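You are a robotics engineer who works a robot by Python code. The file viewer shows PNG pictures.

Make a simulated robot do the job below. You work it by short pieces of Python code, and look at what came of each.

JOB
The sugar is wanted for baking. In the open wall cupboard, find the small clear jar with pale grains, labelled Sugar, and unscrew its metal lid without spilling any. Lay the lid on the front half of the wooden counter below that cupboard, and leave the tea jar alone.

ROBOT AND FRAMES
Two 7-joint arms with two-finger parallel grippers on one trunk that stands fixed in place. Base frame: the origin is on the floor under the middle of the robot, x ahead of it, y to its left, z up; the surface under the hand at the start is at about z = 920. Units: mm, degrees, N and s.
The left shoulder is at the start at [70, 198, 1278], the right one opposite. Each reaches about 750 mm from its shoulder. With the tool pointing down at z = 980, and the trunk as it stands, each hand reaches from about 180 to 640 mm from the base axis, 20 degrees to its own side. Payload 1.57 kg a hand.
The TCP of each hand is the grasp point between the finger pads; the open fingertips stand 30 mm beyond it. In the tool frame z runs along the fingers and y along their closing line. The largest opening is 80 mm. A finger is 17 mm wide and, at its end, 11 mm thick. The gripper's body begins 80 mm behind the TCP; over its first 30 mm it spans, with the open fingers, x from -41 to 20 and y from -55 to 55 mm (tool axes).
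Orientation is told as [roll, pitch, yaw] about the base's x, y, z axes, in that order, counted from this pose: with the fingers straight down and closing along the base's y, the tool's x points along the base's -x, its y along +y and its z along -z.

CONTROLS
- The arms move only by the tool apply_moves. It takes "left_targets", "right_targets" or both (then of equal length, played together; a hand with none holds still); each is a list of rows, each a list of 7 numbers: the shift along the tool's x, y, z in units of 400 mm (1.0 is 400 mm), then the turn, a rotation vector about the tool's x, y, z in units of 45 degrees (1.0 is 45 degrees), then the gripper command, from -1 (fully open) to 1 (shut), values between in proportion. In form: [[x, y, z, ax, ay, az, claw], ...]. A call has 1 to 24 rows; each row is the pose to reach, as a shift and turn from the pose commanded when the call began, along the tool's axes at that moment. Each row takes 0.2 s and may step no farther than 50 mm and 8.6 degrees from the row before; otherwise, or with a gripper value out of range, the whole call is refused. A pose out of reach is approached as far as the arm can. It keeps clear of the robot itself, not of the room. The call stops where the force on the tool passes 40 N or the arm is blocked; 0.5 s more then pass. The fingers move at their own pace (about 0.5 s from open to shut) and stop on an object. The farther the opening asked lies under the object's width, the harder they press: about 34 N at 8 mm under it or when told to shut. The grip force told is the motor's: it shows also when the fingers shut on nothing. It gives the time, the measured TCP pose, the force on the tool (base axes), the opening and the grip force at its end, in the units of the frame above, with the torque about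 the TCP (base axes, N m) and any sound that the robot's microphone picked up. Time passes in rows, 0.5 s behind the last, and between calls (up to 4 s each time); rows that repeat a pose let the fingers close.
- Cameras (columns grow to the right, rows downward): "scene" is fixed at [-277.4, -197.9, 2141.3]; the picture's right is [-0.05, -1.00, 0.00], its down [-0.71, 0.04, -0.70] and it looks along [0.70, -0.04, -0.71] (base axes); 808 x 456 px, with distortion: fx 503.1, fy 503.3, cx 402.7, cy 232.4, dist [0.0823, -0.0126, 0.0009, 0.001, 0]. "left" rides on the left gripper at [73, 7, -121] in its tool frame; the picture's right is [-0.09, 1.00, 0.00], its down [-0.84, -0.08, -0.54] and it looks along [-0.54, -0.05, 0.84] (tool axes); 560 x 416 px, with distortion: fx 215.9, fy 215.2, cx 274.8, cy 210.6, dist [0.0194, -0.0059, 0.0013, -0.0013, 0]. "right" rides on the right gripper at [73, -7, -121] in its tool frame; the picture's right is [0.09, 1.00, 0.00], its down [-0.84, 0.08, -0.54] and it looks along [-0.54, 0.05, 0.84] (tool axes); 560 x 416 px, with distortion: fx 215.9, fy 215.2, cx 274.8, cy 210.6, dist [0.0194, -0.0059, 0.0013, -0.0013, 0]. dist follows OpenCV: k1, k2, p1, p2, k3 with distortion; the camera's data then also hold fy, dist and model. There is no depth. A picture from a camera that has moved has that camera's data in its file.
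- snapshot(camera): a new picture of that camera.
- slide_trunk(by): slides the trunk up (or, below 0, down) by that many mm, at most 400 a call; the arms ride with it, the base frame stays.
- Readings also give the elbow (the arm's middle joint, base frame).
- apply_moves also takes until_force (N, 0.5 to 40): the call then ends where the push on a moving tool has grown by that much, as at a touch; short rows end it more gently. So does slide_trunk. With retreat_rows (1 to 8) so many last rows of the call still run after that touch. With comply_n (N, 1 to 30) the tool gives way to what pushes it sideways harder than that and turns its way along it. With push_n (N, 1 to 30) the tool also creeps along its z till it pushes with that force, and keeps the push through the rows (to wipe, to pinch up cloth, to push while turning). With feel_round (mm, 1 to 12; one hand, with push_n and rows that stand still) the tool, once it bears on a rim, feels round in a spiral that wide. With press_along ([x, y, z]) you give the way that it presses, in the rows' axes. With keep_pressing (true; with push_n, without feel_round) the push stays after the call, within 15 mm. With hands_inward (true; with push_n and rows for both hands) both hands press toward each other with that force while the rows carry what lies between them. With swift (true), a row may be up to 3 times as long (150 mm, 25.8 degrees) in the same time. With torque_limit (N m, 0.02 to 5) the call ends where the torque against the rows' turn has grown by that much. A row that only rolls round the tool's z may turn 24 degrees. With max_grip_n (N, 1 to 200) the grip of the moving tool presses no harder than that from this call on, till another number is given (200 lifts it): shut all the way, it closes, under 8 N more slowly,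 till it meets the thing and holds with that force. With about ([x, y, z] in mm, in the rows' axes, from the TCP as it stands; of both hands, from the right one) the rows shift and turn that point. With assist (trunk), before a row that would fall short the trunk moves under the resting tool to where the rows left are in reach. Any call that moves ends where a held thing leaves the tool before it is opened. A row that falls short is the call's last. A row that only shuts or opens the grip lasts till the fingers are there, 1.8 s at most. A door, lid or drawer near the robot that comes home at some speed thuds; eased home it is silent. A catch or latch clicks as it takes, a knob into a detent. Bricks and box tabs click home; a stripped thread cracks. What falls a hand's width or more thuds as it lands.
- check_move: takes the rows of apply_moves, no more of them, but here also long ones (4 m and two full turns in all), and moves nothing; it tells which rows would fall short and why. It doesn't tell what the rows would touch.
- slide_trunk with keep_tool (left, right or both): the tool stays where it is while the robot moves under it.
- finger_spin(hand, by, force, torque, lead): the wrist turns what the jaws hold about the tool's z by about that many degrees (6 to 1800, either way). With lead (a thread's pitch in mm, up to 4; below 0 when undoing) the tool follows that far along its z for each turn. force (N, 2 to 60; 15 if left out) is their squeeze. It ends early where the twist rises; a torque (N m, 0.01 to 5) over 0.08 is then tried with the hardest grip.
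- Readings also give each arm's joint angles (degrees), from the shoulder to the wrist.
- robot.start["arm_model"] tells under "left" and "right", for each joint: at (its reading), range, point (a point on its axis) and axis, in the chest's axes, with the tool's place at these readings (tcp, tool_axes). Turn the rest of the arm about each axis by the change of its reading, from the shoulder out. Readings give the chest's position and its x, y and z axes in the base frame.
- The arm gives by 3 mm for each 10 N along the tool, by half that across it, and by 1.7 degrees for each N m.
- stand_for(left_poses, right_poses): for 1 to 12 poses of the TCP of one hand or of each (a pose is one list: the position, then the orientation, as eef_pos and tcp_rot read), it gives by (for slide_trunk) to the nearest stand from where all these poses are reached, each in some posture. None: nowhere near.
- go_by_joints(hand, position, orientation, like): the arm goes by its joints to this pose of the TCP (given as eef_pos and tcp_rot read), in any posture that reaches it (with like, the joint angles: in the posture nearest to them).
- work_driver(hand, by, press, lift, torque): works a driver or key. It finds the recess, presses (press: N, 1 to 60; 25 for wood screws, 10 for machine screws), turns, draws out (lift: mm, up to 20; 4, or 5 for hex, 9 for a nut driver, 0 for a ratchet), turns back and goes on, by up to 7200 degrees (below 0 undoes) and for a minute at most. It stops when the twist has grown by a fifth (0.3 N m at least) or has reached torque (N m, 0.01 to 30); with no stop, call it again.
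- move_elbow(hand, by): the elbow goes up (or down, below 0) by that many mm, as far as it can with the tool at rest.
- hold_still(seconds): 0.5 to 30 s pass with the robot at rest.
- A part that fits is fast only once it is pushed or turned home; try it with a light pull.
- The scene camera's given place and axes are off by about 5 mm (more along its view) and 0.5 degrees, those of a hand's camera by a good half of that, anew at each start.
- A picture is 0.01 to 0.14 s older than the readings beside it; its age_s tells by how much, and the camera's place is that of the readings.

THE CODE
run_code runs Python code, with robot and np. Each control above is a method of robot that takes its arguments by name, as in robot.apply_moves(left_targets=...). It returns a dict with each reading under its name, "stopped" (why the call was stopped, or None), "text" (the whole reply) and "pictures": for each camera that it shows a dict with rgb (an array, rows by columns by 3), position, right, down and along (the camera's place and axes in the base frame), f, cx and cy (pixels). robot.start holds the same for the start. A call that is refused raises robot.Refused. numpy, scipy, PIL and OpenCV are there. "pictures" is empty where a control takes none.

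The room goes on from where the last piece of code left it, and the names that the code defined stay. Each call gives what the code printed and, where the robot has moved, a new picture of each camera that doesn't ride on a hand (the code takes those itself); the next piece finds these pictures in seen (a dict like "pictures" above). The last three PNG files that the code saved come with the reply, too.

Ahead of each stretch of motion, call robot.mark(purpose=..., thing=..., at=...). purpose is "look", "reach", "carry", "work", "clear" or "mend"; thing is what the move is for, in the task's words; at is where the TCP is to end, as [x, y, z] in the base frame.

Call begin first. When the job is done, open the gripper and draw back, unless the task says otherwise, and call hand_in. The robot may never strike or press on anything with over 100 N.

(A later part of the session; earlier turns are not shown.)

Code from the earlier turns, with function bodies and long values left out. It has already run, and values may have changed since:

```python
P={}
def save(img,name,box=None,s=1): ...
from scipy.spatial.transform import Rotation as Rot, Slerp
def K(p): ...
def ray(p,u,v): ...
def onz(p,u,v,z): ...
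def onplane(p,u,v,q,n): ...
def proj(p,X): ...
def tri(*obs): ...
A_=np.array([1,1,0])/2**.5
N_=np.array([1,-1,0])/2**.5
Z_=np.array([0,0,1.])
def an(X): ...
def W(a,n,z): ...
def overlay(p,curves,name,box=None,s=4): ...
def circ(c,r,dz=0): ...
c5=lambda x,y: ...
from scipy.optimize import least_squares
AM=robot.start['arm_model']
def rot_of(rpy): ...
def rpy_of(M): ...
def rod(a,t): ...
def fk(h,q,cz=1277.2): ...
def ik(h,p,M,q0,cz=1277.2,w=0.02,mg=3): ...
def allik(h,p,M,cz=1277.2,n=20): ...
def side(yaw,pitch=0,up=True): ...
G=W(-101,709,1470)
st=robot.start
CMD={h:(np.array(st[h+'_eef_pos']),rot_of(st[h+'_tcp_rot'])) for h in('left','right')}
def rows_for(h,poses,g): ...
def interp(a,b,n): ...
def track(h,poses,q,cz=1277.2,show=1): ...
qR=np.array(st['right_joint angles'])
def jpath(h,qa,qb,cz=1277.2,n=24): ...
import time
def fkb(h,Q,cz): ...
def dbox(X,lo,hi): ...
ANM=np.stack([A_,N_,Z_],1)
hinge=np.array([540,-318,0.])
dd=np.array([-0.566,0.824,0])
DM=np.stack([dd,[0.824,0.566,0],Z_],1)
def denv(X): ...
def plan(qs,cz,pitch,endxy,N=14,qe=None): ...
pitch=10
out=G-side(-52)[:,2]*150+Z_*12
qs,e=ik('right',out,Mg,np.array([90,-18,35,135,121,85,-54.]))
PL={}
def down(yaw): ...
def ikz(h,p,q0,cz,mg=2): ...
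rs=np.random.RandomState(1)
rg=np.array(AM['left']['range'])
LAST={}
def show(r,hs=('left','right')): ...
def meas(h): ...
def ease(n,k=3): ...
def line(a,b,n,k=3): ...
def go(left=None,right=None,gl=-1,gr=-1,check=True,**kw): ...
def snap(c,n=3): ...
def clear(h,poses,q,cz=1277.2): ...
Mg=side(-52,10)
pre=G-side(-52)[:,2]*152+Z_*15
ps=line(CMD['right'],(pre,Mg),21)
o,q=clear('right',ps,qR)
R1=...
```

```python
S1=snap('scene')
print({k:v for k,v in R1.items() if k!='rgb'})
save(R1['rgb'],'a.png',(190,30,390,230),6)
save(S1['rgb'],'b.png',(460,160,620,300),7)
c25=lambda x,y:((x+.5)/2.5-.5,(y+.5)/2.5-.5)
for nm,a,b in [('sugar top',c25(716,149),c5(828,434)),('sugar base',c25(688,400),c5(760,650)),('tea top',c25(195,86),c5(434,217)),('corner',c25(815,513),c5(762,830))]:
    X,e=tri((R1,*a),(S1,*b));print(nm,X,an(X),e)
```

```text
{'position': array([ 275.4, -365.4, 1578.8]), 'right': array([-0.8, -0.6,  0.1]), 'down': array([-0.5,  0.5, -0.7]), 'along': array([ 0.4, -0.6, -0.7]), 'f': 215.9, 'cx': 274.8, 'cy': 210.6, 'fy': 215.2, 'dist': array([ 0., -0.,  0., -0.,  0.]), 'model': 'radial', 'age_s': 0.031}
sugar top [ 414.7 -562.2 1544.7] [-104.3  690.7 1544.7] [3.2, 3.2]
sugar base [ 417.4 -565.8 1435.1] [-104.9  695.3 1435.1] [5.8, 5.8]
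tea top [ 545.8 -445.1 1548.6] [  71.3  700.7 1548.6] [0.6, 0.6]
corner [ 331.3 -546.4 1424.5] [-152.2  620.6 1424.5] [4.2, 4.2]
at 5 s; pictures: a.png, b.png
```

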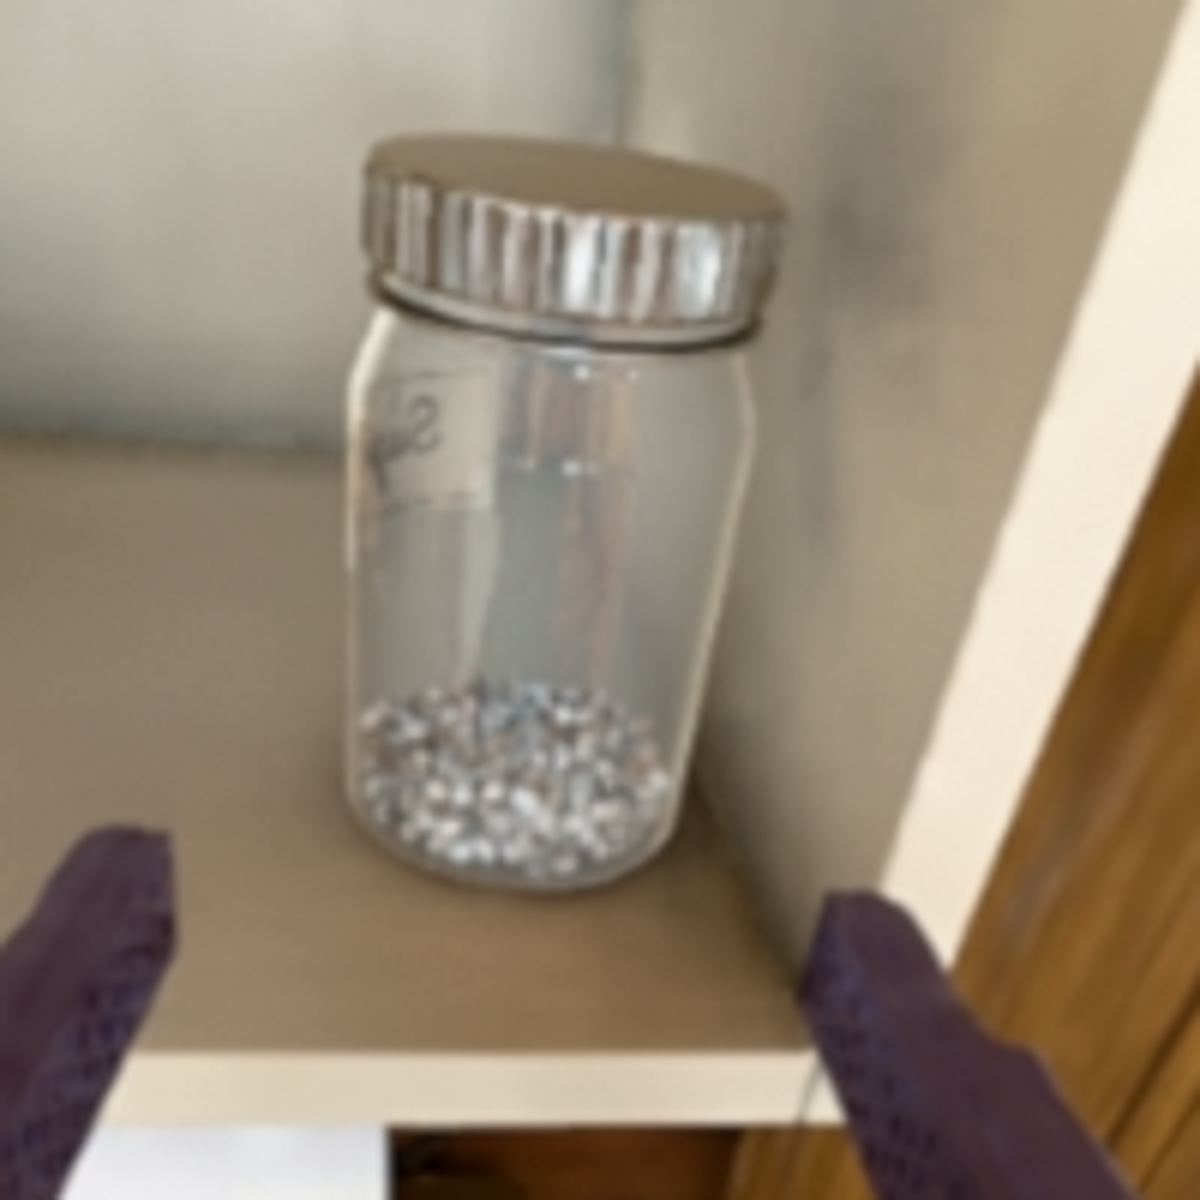

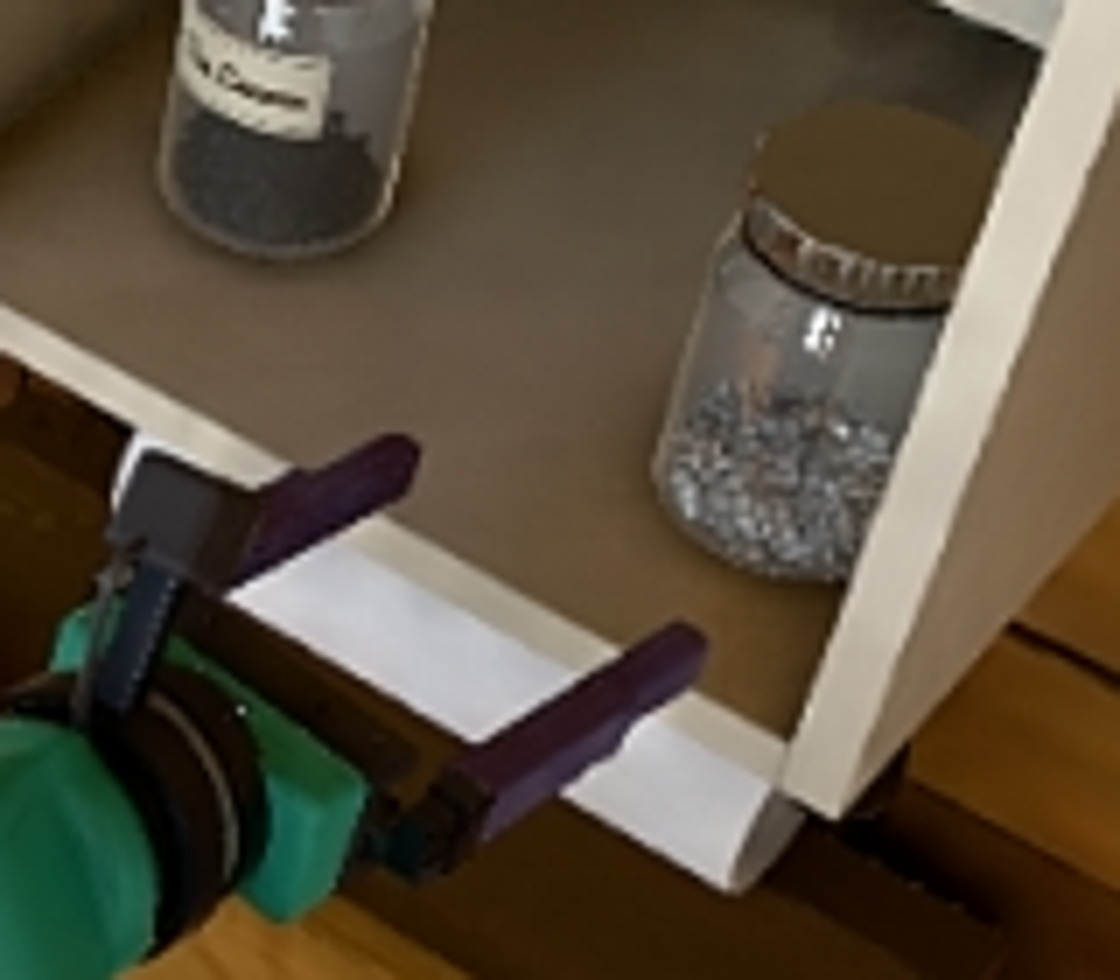

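```python
def adj(p,d):
    q=dict(p);Rm=Rot.from_rotvec(np.radians(d[3:])).as_matrix();q['position']=p['position']+d[:3]
    for k in('right','down','along'):q[k]=Rm@p[k]
    return q
def cc(x0,y0,s): return lambda x,y:(x0+(x+.5)/s-.5,y0+(y+.5)/s-.5)
r6=cc(190,30,6);s7=cc(460,160,7);s7b=cc(470,120,7);s25=cc(230,0,2.5)
TP1=meas('right')
def fingers(T,gap=80):
    p,M=T;return [np.array([p+M@[x,sg*gap/2,z] for x,z in[(8.5,-60),(8.5,30),(-8.5,30),(-8.5,-60)]]) for sg in(1,-1)]
def dcurve(p,curve,uv):
    q=proj(p,curve);a=q[:-1];d=q[1:]-a;t=np.clip(((uv-a)*d).sum(1)/(d*d).sum(1),0,1);e=uv-(a+t[:,None]*d);i=np.argmin((e*e).sum(1))
    return (d[i,0]*e[i,1]-d[i,1]*e[i,0])/np.linalg.norm(d[i])
def sil(p,c,r,uv):
    o,d=ray(p,*uv);h=d[:2]/np.linalg.norm(d[:2]);v=c[:2]-o[:2]
    return (abs(h[0]*v[1]-h[1]*v[0])-r)*p['f']/np.linalg.norm(c-o)
def unpack(x): return dict(zip('sa sn ta tn z0 H rl rb hl aw nf'.split(),x[12:]))
def res(x):
    Rc=adj(R1,x[:6]);Sc=adj(S1,x[6:12]);g=unpack(x);r=list(x[:12]/[2,2,2,.25,.25,.25,5,5,5,.4,.4,.4])
    s=W(g['sa'],g['sn'],g['z0']);t=W(g['ta'],g['tn'],g['z0'])
    def on(p,cur,f,pts,w=2): r.extend(w*dcurve(p,np.array(cur),np.array(f(*q))) for q in pts)
    on(Rc,circ(s,g['rl'],g['H']),r6,[(450,134),(600,143),(720,170),(430,184),(580,211),(700,224)])
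    on(Rc,circ(s,g['rl'],g['H']-g['hl']),r6,[(440,290),(580,317),(690,322)])
    r.extend(2*sil(Rc,s+Z_*110,g['rl'],r6(*q)) for q in[(364,190),(362,230),(785,230),(778,280)])
    r.extend(2*sil(Rc,s+Z_*50,g['rb'],r6(*q)) for q in[(346,420),(345,600),(346,770),(752,470),(722,630),(690,790)])
    on(Rc,circ(s,g['rb']-2,1),r6,[(540,896),(450,881),(620,879)],1)
    on(Sc,circ(s,g['rl'],g['H']),s7,[(870,102),(790,118),(960,122),(752,175),(830,250),(910,268)])
    r.extend(2*sil(Sc,s,g['rb'],s7(*q)) for q in[(708,270),(680,360),(654,440)])
    on(Sc,circ(s,g['rb']-2,1),s7,[(790,579),(710,555)],1)
    on(Sc,circ(t,g['rl'],g['H']),s7b,[(250,98),(135,165),(379,178),(255,230),(330,115),(170,115)])
    r.extend(2*sil(Sc,t,g['rb'],s7b(*q)) for q in[(112,290),(90,420),(362,300),(336,440)])
    on(Sc,circ(t,g['rb']-2,1),s7b,[(215,541)],1)
    on(Rc,circ(t,g['rl'],g['H']),c25,[(170,72),(220,102)],1)
    r.extend(sil(Rc,t,g['rb'],c25(*q)) for q in[(150,245),(205,355),(365,250),(392,345)])
    aw,nf,z0=g['aw'],g['nf'],g['z0']
    e1=[W(a,nf,z0) for a in np.linspace(-200,200,20)];e2=[W(aw,nf,z) for z in np.linspace(1400,1900,30)];e3=[W(aw,n,z0) for n in np.linspace(550,900,20)]
    on(Rc,e1,r6,[(200,1051),(500,1052),(800,1050)]);on(Rc,e1,c25,[(10,513),(300,513)])
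    on(Rc,e2[:13],r6,[(884,880),(1040,420),(1185,10)]);on(Rc,e3,r6,[(790,980),(740,890)],.7)
    on(Sc,e1,s7,[(0,300),(600,637),(780,742)]);on(Sc,e2,s7,[(795,725),(950,310),(1060,10)])
    return np.array(r)
x0=np.r_[np.zeros(12),-104,695,72,703,1425,120,34,36,15,-152,615]
s=least_squares(res,x0,loss='soft_l1');g=unpack(s.x);sd=np.sqrt(np.diag(np.linalg.inv(s.jac.T@s.jac)))
print(s.x[:12].round(2).tolist());print({k:(round(v,1),round(e,1)) for (k,v),e in zip(g.items(),sd[12:])});print(s.fun)
Rc=adj(R1,s.x[:6]);Sc=adj(S1,s.x[6:12]);c=W(g['sa'],g['sn'],g['z0'])
cur=[circ(c,g['rl'],g['H']),circ(c,g['rl'],g['H']-g['hl']),circ(c,g['rb'],3),circ(c,g['rb'],80),np.array([W(g['aw'],g['nf']+200,g['z0']),W(g['aw'],g['nf'],g['z0']),W(g['aw'],g['nf'],1560)])]+fingers(TP1)
overlay(Rc,cur,'a.png',(170,30,410,270),5);overlay(Sc,cur,'b.png',(460,160,620,300),7)
```

```text
[-0.12, 0.22, -0.19, -0.09, 0.16, -0.04, 0.73, -1.4, 1.18, -0.08, -0.34, 0.09]
{'sa': (np.float64(-103.6), np.float64(2.1)), 'sn': (np.float64(701.6), np.float64(3.2)), 'ta': (np.float64(79.9), np.float64(2.7)), 'tn': (np.float64(717.8), np.float64(3.5)), 'z0': (np.float64(1430.2), np.float64(2.8)), 'H': (np.float64(115.3), np.float64(1.1)), 'rl': (np.float64(34.1), np.float64(0.4)), 'rb': (np.float64(36.8), np.float64(0.4)), 'hl': (np.float64(12.7), np.float64(0.3)), 'aw': (np.float64(-151.5), np.float64(2.1)), 'nf': (np.float64(619.7), np.float64(2.7))}
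[-0.1  0.1 -0.1 -0.4  0.7 -0.2  0.1 -0.3  0.2 -0.2 -0.9  0.2 -0.2  0.6
 -0.7 -0.1 -0.5  1.1 -0.2 -0.   0.2  0.1  0.5 -0.6  0.2  0.1  0.2 -0.4
 -0.6  0.4  0.9  0.5  0.2  0.1  0.  -0.9  1.   0.2 -0.1 -0.4 -0.3 -0.1
  0.4 -0.3  0.1 -0.5  1.7 -0.1 -0.9  0.  -0.5 -0.6  0.1 -0.3  0.7 -0.1
  0.6 -0.  -0.9  0.  -0.2 -0.5  0.2  0.   0.8  0.  -0.1  0.4 -0.5  0.5
 -0.3 -1.7  0.2  0.  -1.1 -0.4  0.3 -0.2]
at 5 s; pictures: a.png, b.png
```

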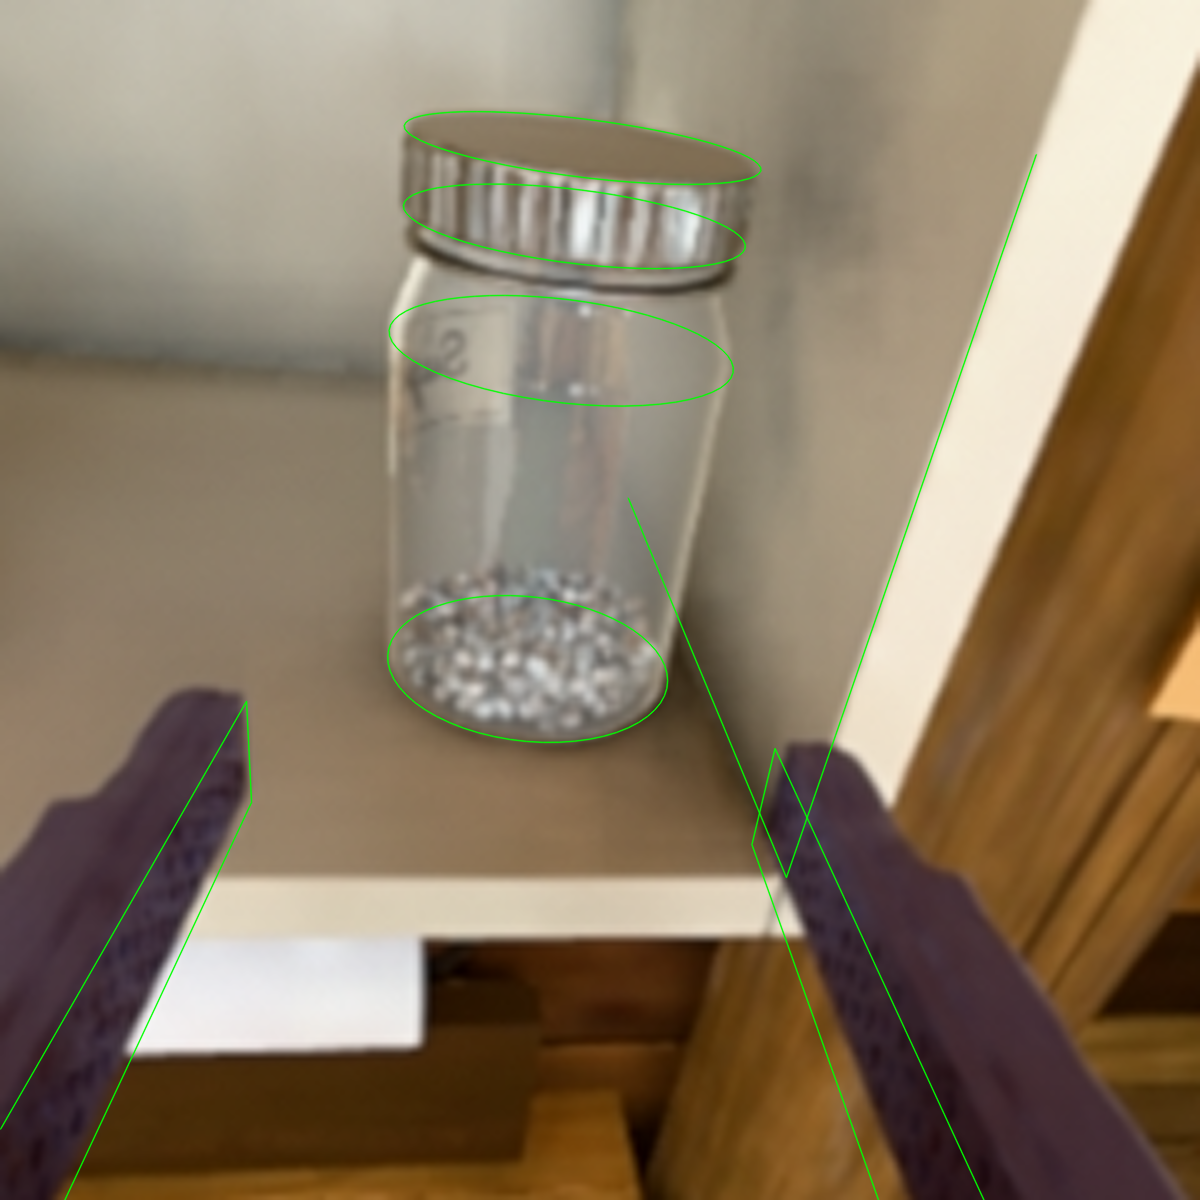

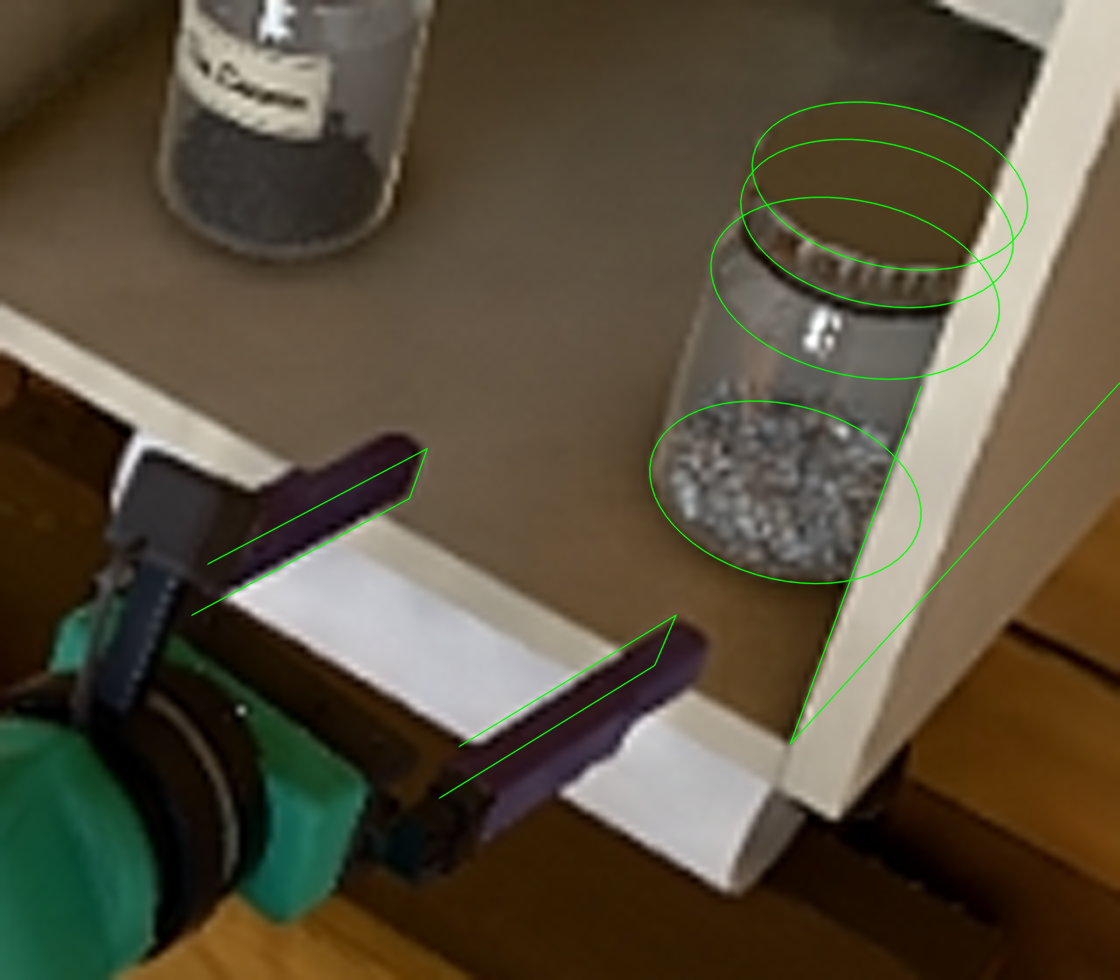

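```python
r5=cc(170,30,5);p,M=TP1
print([ (M.T@(onplane(Rc,*r5(*q),p+M[:,0]*4,M[:,0])-p))[1:].round(1).tolist() for q in [(245,697),(200,688),(170,697),(150,725),(105,795),(55,803),(790,745),(835,745),(865,765),(925,868),(962,880)]])
hinge=np.array([526,-317,0.])
J0=W(g['sa']+0.7,g['sn'],g['z0']);ZG=g['z0']+50
def gp(theta,s,dl=1.3,dz=0):
    M=side(-45-theta,10);return (np.array([J0[0],J0[1],ZG+dz])+M[:,2]*(s-30)-M[:,1]*dl,M)
p0=CMD['right'][0];s0=30+np.dot(p0-np.array([*J0[:2],ZG]),CMD['right'][1][:,2]);off=p0-gp(7,s0)[0];print(s0,off)
ps=[]
for t in ease(9):
    pp,MM=gp(7+(28-7)*t**1.3,s0+(-28-s0)*t);ps.append((pp+off*(1-t),MM))
fin=[gp(28+14*t,-28+42*t) for t in ease(8)]
wl=lambda T:round(min((T[0]+T[1]@np.array(v))@A_ for v in([0,51,30],[0,55,0],[0,55,-110]))-g['aw'],1)
print('wall gap',[wl(T) for T in ps+fin])
o,q=clear('right',ps+fin,np.array(LAST['right_joint angles']));print(o[:,1:4].T)
if min(wl(T) for T in ps)>5:
    robot.mark(purpose='reach',thing='sugar jar',at=[float(x) for x in fin[-1][0]])
    r=go(right=ps)
    R2=snap('right');TP2=meas('right')
    overlay(R2,cur[:5]+fingers(TP2),'a.png',(130,0,450,270),4);save(R2['rgb'],'b.png',(130,0,450,270),4)
```

```text
[[-43.0, 41.9], [-50.6, 43.9], [-54.0, 39.3], [-54.0, 28.3], [-53.2, 5.5], [-58.4, 2.3], [46.0, 42.2], [54.0, 43.9], [57.2, 36.8], [56.7, 4.3], [61.0, 1.9]]
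-113.52146142831853 [ -1.    3.7 -20.1]
wall gap [np.float64(14.9), np.float64(16.1), np.float64(18.1), np.float64(19.7), np.float64(20.7), np.float64(20.7), np.float64(19.7), np.float64(18.5), np.float64(17.6), np.float64(17.2), np.float64(16.1), np.float64(14.2), np.float64(11.8), np.float64(9.0), np.float64(5.9), np.float64(3.6), np.float64(2.4)]
ik err 0.0 min clearance elbow,forearm,wrist,cam,tips [141.5 116.3  77.9   3.4 -39.  -93.8] q [81.   3.6 25.6 95.1 99.7 75.   0.1]
[[141.5 144.7 150.  155.  159.1 162.2 164.3 165.  165.2 165.7 166.5 167.4
  168.2 168.7 169.1 169.3 169.4]
 [139.3 138.  135.8 133.4 130.9 128.5 126.  124.4 123.6 123.2 122.6 121.9
  121.2 120.6 119.7 119.3 116.3]
 [238.3 230.5 216.5 201.3 185.7 170.3 155.5 146.2 141.7 139.  133.8 123.3
  111.9 100.6  89.2  81.7  77.9]]
t 7.7 stopped: None {} chest [3.3, 0.2, 1278.4]
right eef_pos=[406.1, -511.7, 1492.0] tcp_rot=[0.6, 80.1, 107.8] ft_force=[-0.1, 0.0, 0.3] moment=[0.03, 0.01, -0.05] finger_gap=80.2 gripper_force=0.1 joint angles=[79.8, -3.8, 27.5, 112.6, 112.0, 77.5, -19.7] elbow=[320.3, -194.4, 1259.6]
 err [-1.8  2.2  1.8] [-0.1  0.1  0.2]
at 8 s; pictures: scene, a.png, b.png
```

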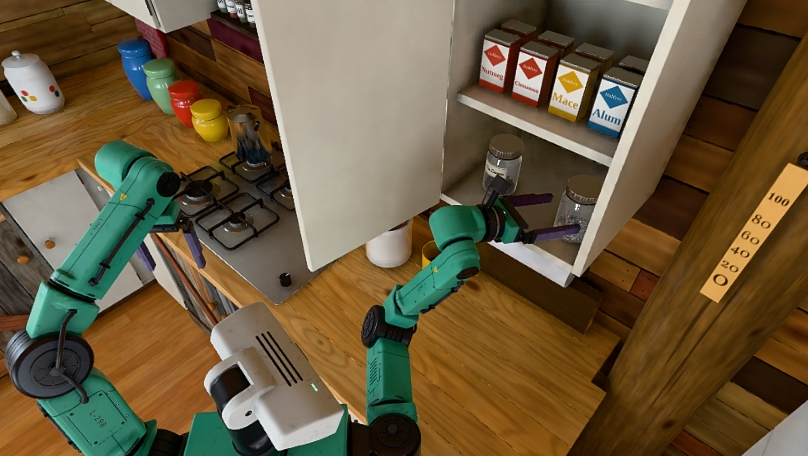

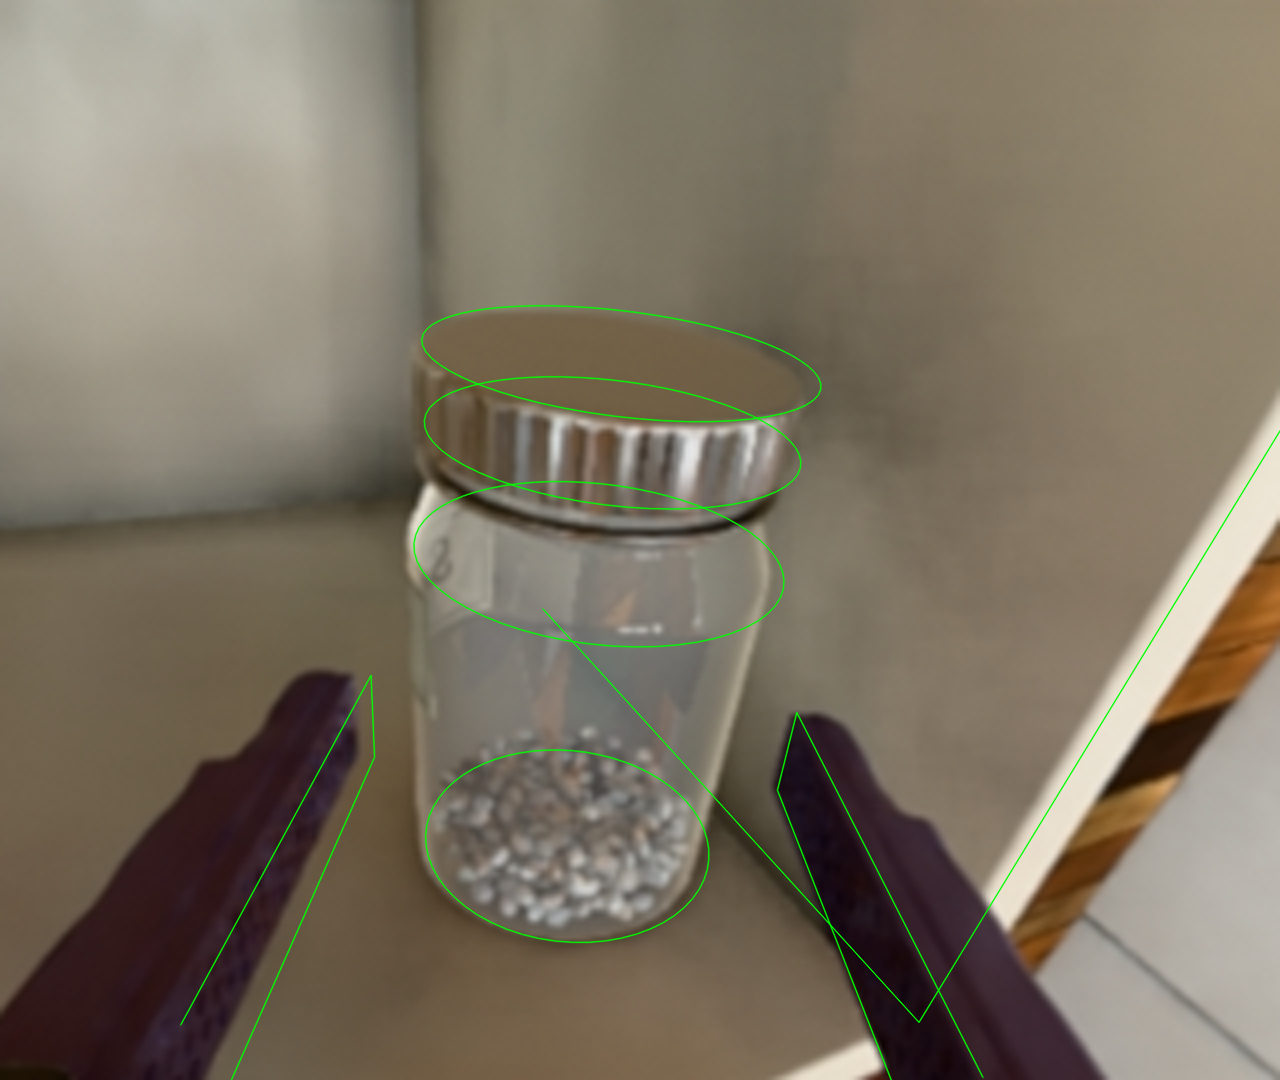

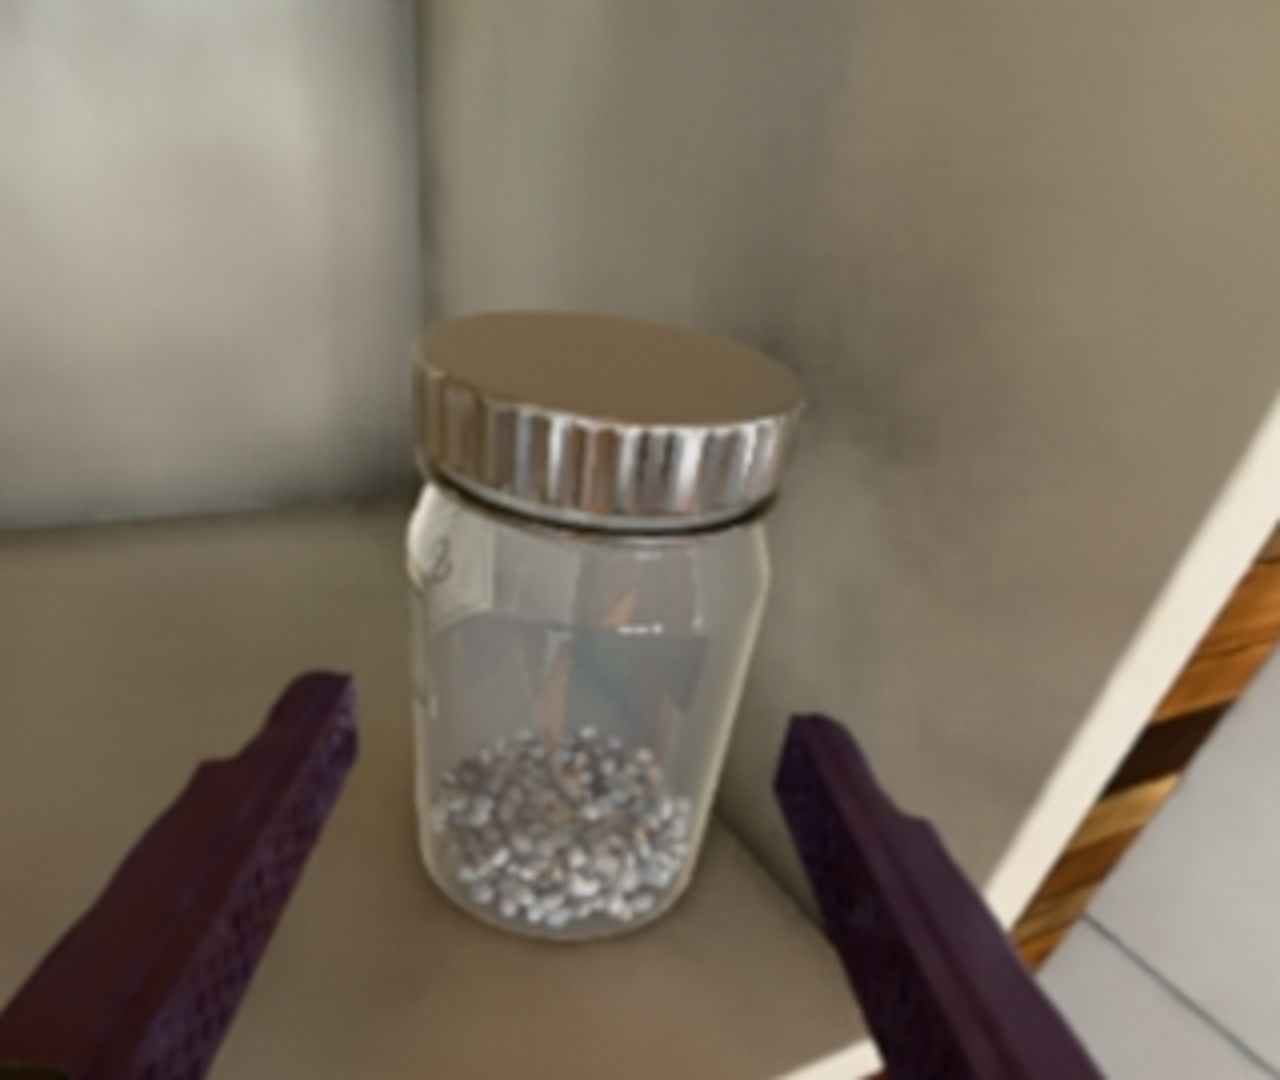

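```python
rr=robot.snapshot(camera='right');print({k:v for k,v in rr.items() if k!='pictures'})
CAMT={'right':(np.array([73,-7,-121.]),None),'left':(np.array([73,7,-121.]),None)}
for h in CAMT:
    p,M=np.array(st[h+'_eef_pos']),rot_of(st[h+'_tcp_rot']);c=P[h]
    CAMT[h]=(M.T@(c['position']-p),M.T@np.stack([c['right'],c['down'],c['along']],1));print(h,CAMT[h][0])
def toolof(h,c):
    M=np.stack([c['right'],c['down'],c['along']],1)@CAMT[h][1].T;return c['position']-M@CAMT[h][0],M
for c,T in((R1,TP1),(R2,TP2)):
    t=toolof('right',c);print(t[0],T[0],rpy_of(t[1]),rpy_of(T[1]),T[1].T@(c['position']-T[0]))
def adjt(h,c,d):
    M=toolof(h,c)[1];return adj(c,np.r_[M@d[:3],M@d[3:]])
r4=cc(130,0,4);M1=toolof('right',R1)[1]
def res2(x):
    y=x.copy();y[:6]=np.r_[M1@x[:3],M1@x[3:6]];r=list(res(y));g=unpack(x);C=adjt('right',R2,x[:6]);s=W(g['sa'],g['sn'],g['z0'])
    def on(p,cur,f,pts,w=2): r.extend(w*dcurve(p,np.array(cur),np.array(f(*q))) for q in pts)
    on(C,circ(s,g['rl'],g['H']),r4,[(450,318),(540,310),(680,326),(770,360),(490,400),(600,421),(710,426)])
    r.extend(2*sil(C,s+Z_*110,g['rl'],r4(*q)) for q in[(412,370),(413,420),(803,405),(790,460)])
    r.extend(2*sil(C,s+Z_*50,g['rb'],r4(*q)) for q in[(406,560),(412,700),(417,830),(770,585),(737,720),(705,840)])
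    on(C,circ(s,g['rb']-2,1),r4,[(570,940),(490,924),(650,922)],1)
    on(C,[W(g['aw'],g['nf'],z) for z in np.linspace(1400,1600,12)],r4,[(985,890),(1130,645),(1275,405)])
    on(C,[W(a,g['nf'],g['z0']) for a in np.linspace(-170,-50,12)],r4,[(790,1073),(860,1046)])
    p,M=toolof('right',R2);yy=[(M.T@(onplane(C,*r4(*q),p+M[:,2]*30,M[:,2])-p))[1] for q in[(352,678),(358,750),(792,718),(774,785)]]
    r.append(np.mean(yy)/.4);res2.yy=yy
    return np.array(r)
s2=least_squares(res2,np.r_[np.zeros(6),s.x[6:]],loss='soft_l1');g=unpack(s2.x);dR=s2.x[:6];dS=s2.x[6:12]
print(s2.x[:12].round(2).tolist(),{k:round(float(v),1) for k,v in g.items()},np.array(res2.yy));print(s2.fun[78:])
p,M=toolof('right',R2);J0=W(g['sa'],g['sn'],g['z0']);print(J0,'jar in tool',M.T@(J0+Z_*50-p),'cmd',CMD['right'][0])
```

```text
{'stopped': None, 'text': 'taken', 'taken': ''}
right [  72.6   -6.9 -122.5]
left [  73.2    6.7 -121.3]
[ 337.  -454.3 1485.9] [ 338.  -452.1 1484.7] [ -1.2  79.9 127.1] [ -0.2  80.  127.9] [  74.1   -4.3 -121.6]
[ 406.7 -512.6 1491.2] [ 406.1 -511.7 1492. ] [ -0.1  80.  107.2] [  0.6  80.1 107.8] [  72.3   -7.  -121.2]
[0.85, 1.77, 4.66, 0.14, -0.46, -0.16, 1.97, -4.2, -0.37, -0.09, -0.36, 0.04] {'sa': -104.9, 'sn': 705.1, 'ta': 78.9, 'tn': 722.2, 'z0': 1428.3, 'H': 115.3, 'rl': 33.7, 'rb': 36.5, 'hl': 12.2, 'aw': -152.8, 'nf': 624.0} [-40.8 -40.4  40.5  40.3]
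[-1.1 -1.3 -1.1 -2.9  1.  -0.3 -0.2 -0.1  0.3 -0.2  0.2 -0.7 -0.4  0.1
 -1.1  0.2  0.2 -0.3 -0.1  0.4  0.6 -0.9 -1.2 -0.9 -2.4 -0.3]
[ 424.5 -572.7 1428.3] jar in tool [-1.9  0.9 64. ] cmd [ 407.9 -513.9 1490.2]
at 8 s; pictures: none, as the robot has not moved
```

```python
for h,sg in(('left',1),('right',-1)):
    Mx=np.array([[-.09*sg,.996,0],[-.838,-.076*sg,-.54],[-.538,-.049*sg,.841]]).T;U,_,Vt=np.linalg.svd(Mx);CAMT[h]=(np.array([73,6.8*sg,-121.]),U@Vt)
R1o=R1;R2o=R2
def res3(x):
    global R1,R2
    R1=adj(R1o,x[-12:-6]);R2=adj(R2o,x[-6:]);r=res2(x[:-12]);return np.r_[r,x[-12:]/([1,1,1,.15,.15,.15]*2)]
s3=least_squares(res3,np.r_[s2.x,np.zeros(12)],loss='soft_l1');res3(s3.x);g=unpack(s3.x[:-12]);dR=s3.x[:6];dS=s3.x[6:12]
print(s3.x[:12].round(2).tolist(),s3.x[-12:].round(2).tolist(),{k:round(float(v),1) for k,v in g.items()},np.array(res2.yy))
p,M=toolof('right',R2);Jm=W(g['sa'],g['sn'],g['z0']);jt=M.T@(Jm+Z_*50-p);print(Jm,'jar in tool',jt,p)
pc,Mc=CMD['right'];Jc=pc+Mc@jt;J0=Jc-Z_*50;ZG=Jc[2];gap=g['sa']-g['aw'];print('J0',J0,'centre to wall',gap)
s0=30-jt[2];off=pc-gp(28,s0)[0];fin=[]
for t in ease(8):
    pp,MM=gp(28+13*t,s0+(15-s0)*t);fin.append((pp+off*(1-t)**2,MM))
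wl=lambda T:round(float(min((T[0]+T[1]@np.array(v))@A_ for v in([0,51,30],[0,55,0],[0,55,-110]))-(J0@A_-gap)),1)
print([wl(T) for T in fin],off)
if abs(jt[1])<3 and 56<jt[2]<68:
    robot.mark(purpose='reach',thing='sugar jar',at=[float(x) for x in fin[-1][0]])
    r=go(right=fin,until_force=5)
    R3=snap('right');save(R3['rgb'],'a.png',None,2.5);save(snap('scene')['rgb'],'b.png',(420,140,640,300),5)
```

```text
[-0.19, 1.61, 0.61, -0.06, 0.01, -0.13, -0.28, -1.98, 1.9, -0.1, -0.31, 0.07] [0.47, 0.26, -0.66, 0.0, 0.08, 0.02, -0.46, -0.19, 0.55, -0.04, -0.03, -0.01] {'sa': -104.9, 'sn': 703.1, 'ta': 79.0, 'tn': 719.1, 'z0': 1428.9, 'H': 115.6, 'rl': 34.2, 'rb': 36.8, 'hl': 12.8, 'aw': -152.8, 'nf': 620.9} [-41.3 -40.9  41.1  40.8]
[ 423.  -571.3 1428.9] jar in tool [-1.7  1.  63.7] [ 405.5 -511.4 1491.6]
J0 [ 425.2 -573.9 1427.5] centre to wall 47.930963613443254
[18.7, 17.3, 15.0, 12.1, 8.7, 5.0, 2.2, 0.7] [-0.2 -0.4  1.7]
t 10.8 stopped: None {} chest [2.8, 0.3, 1277.4]
right eef_pos=[424.1, -556.1, 1482.1] tcp_rot=[0.4, 80.2, 94.6] ft_force=[1.4, 2.3, -1.1] moment=[0.04, -0.05, -0.08] finger_gap=80.1 gripper_force=0.1 joint angles=[80.9, 2.8, 27.3, 96.6, 100.9, 73.2, -1.7] elbow=[322.3, -223.0, 1259.3]
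 err [-1.3  3.   2. ] [-0.2  0.1  0.2]
at 11 s; pictures: scene, a.png, b.png
```

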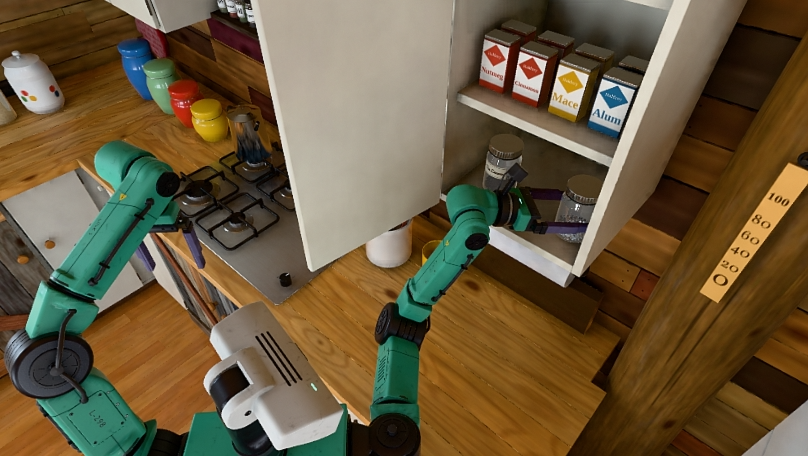

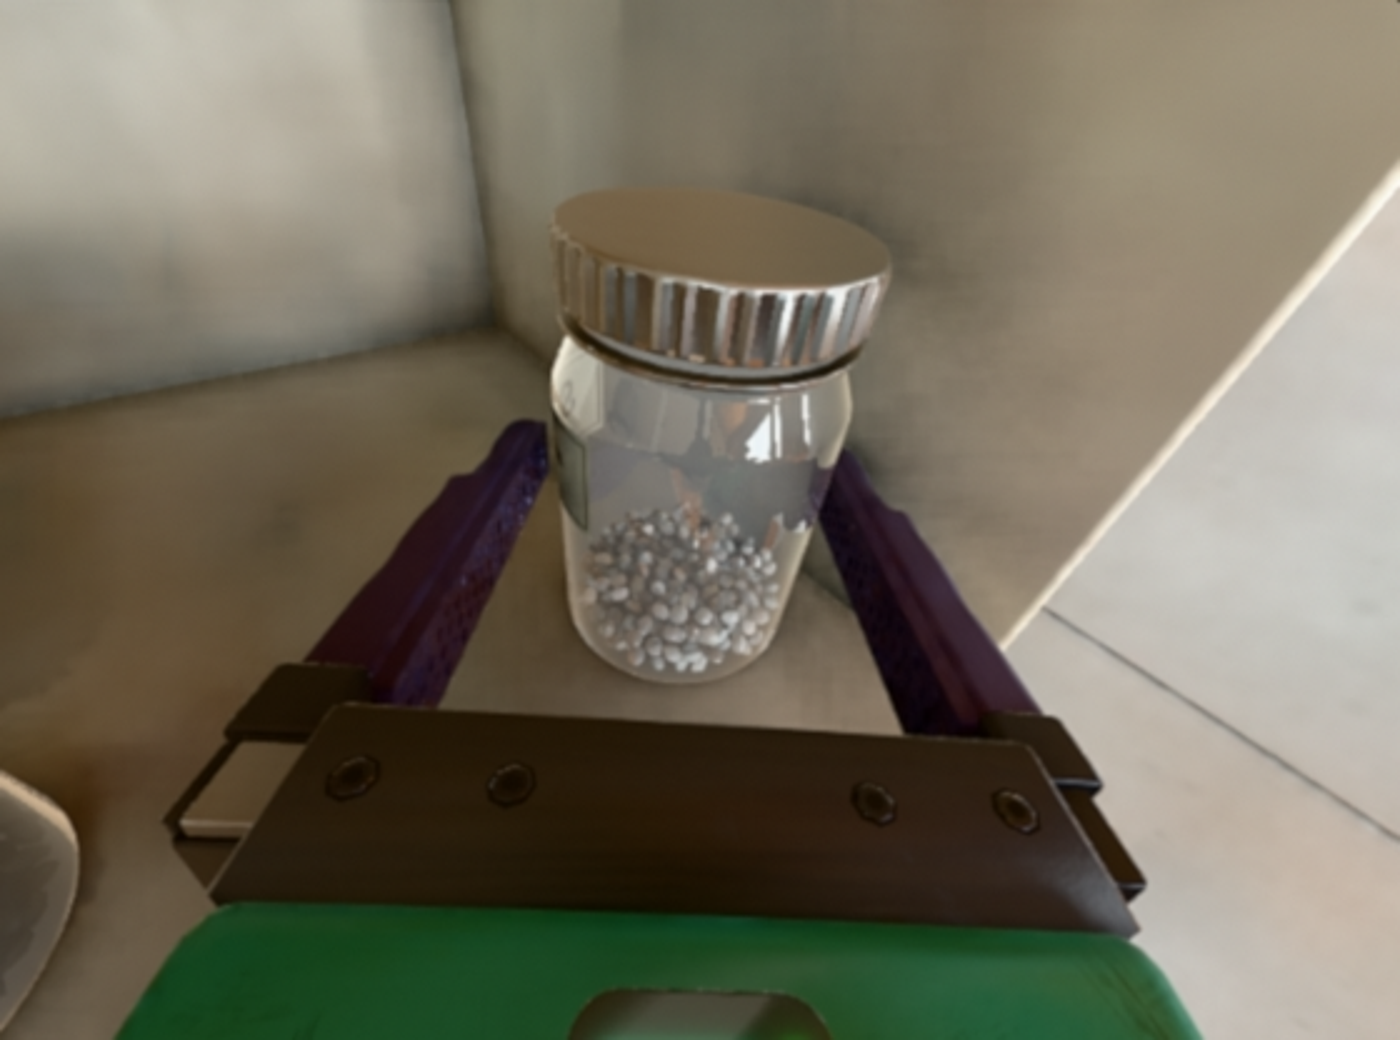

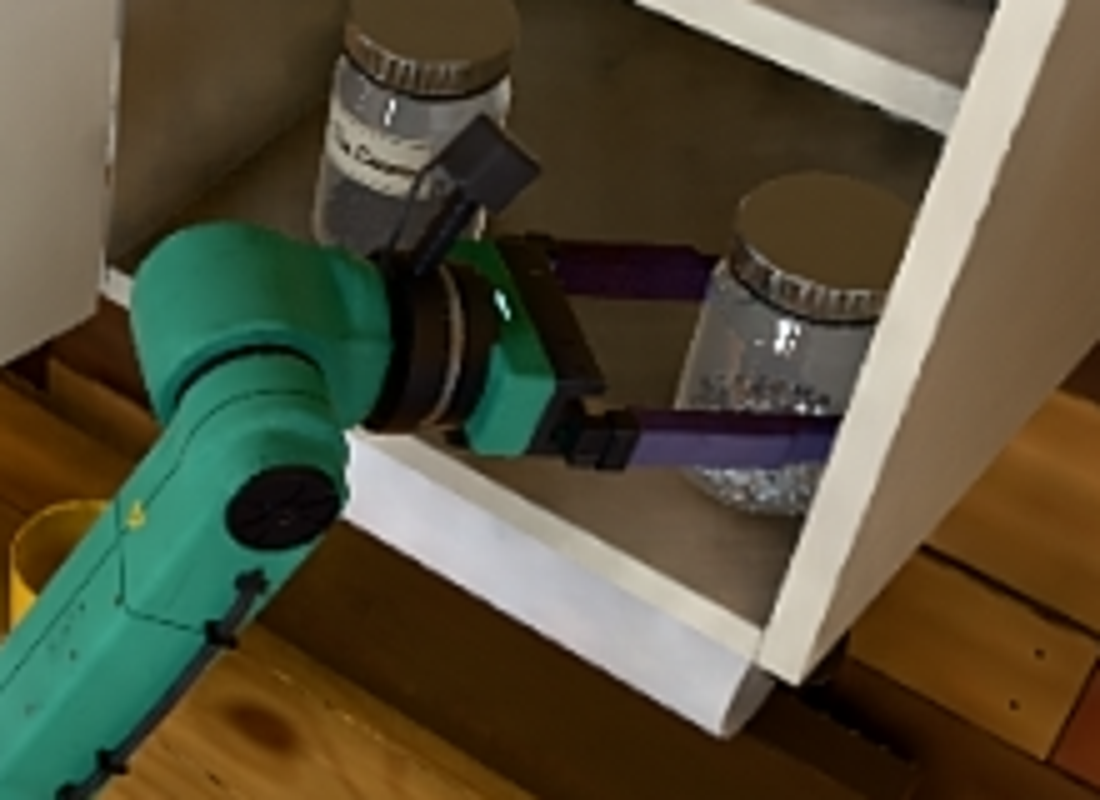

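```python
def fitjar(h,c,d,f,top,lid,body,x0):
    C=adjt(h,c,d)
    def rs(s):
        r=[dcurve(C,circ(s,g['rl'],g['H']),np.array(f(*q))) for q in top]
        r+=[sil(C,s+Z_*110,g['rl'],f(*q)) for q in lid]+[sil(C,s+Z_*50,g['rb'],f(*q)) for q in body];return np.array(r)
    o=least_squares(rs,x0);return o.x,o.fun
X,e=fitjar('right',R3,dR,c25,[(580,193),(660,186),(780,202),(860,232),(620,266),(720,287),(810,290)],[(549,235),(555,290),(891,268),(876,315)],[(550,395),(560,500),(568,600),(852,410),(815,530),(785,610)],Jm)
p,M=toolof('right',R3);jt=M.T@(X+Z_*50-p);print(X,e,jt)
if jt[2]<21:
    robot.mark(purpose='reach',thing='sugar jar',at=[float(x) for x in CMD['right'][0]])
    r=go(right=[CMD['right']],gr=1,check=False)
    R4=snap('right');save(R4['rgb'],'a.png',None,2.5)
```

```text
[ 423.1 -572.5 1429. ] [ 0.9  0.8  0.1 -1.3  0.2  0.2  0.   0.2 -0.5  0.4  0.6  0.  -0.3 -0.1
 -0.9  0.5 -0.4] [ 0.6  2.5 16.4]
t 11.8 stopped: None {} chest [2.8, -0.8, 1278.7]
right eef_pos=[424.1, -557.0, 1481.3] tcp_rot=[-1.2, 80.0, 92.9] ft_force=[-1.4, 0.5, 1.9] moment=[-0.03, -0.05, 0.02] finger_gap=70.9 gripper_force=34.1 joint angles=[81.1, 2.9, 27.3, 96.3, 100.8, 73.1, -1.3] elbow=[320.2, -224.1, 1266.1]
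 err [-1.3  2.1  1.2] [ 0.  -0.2  0.1]
at 12 s; pictures: scene, a.png
```

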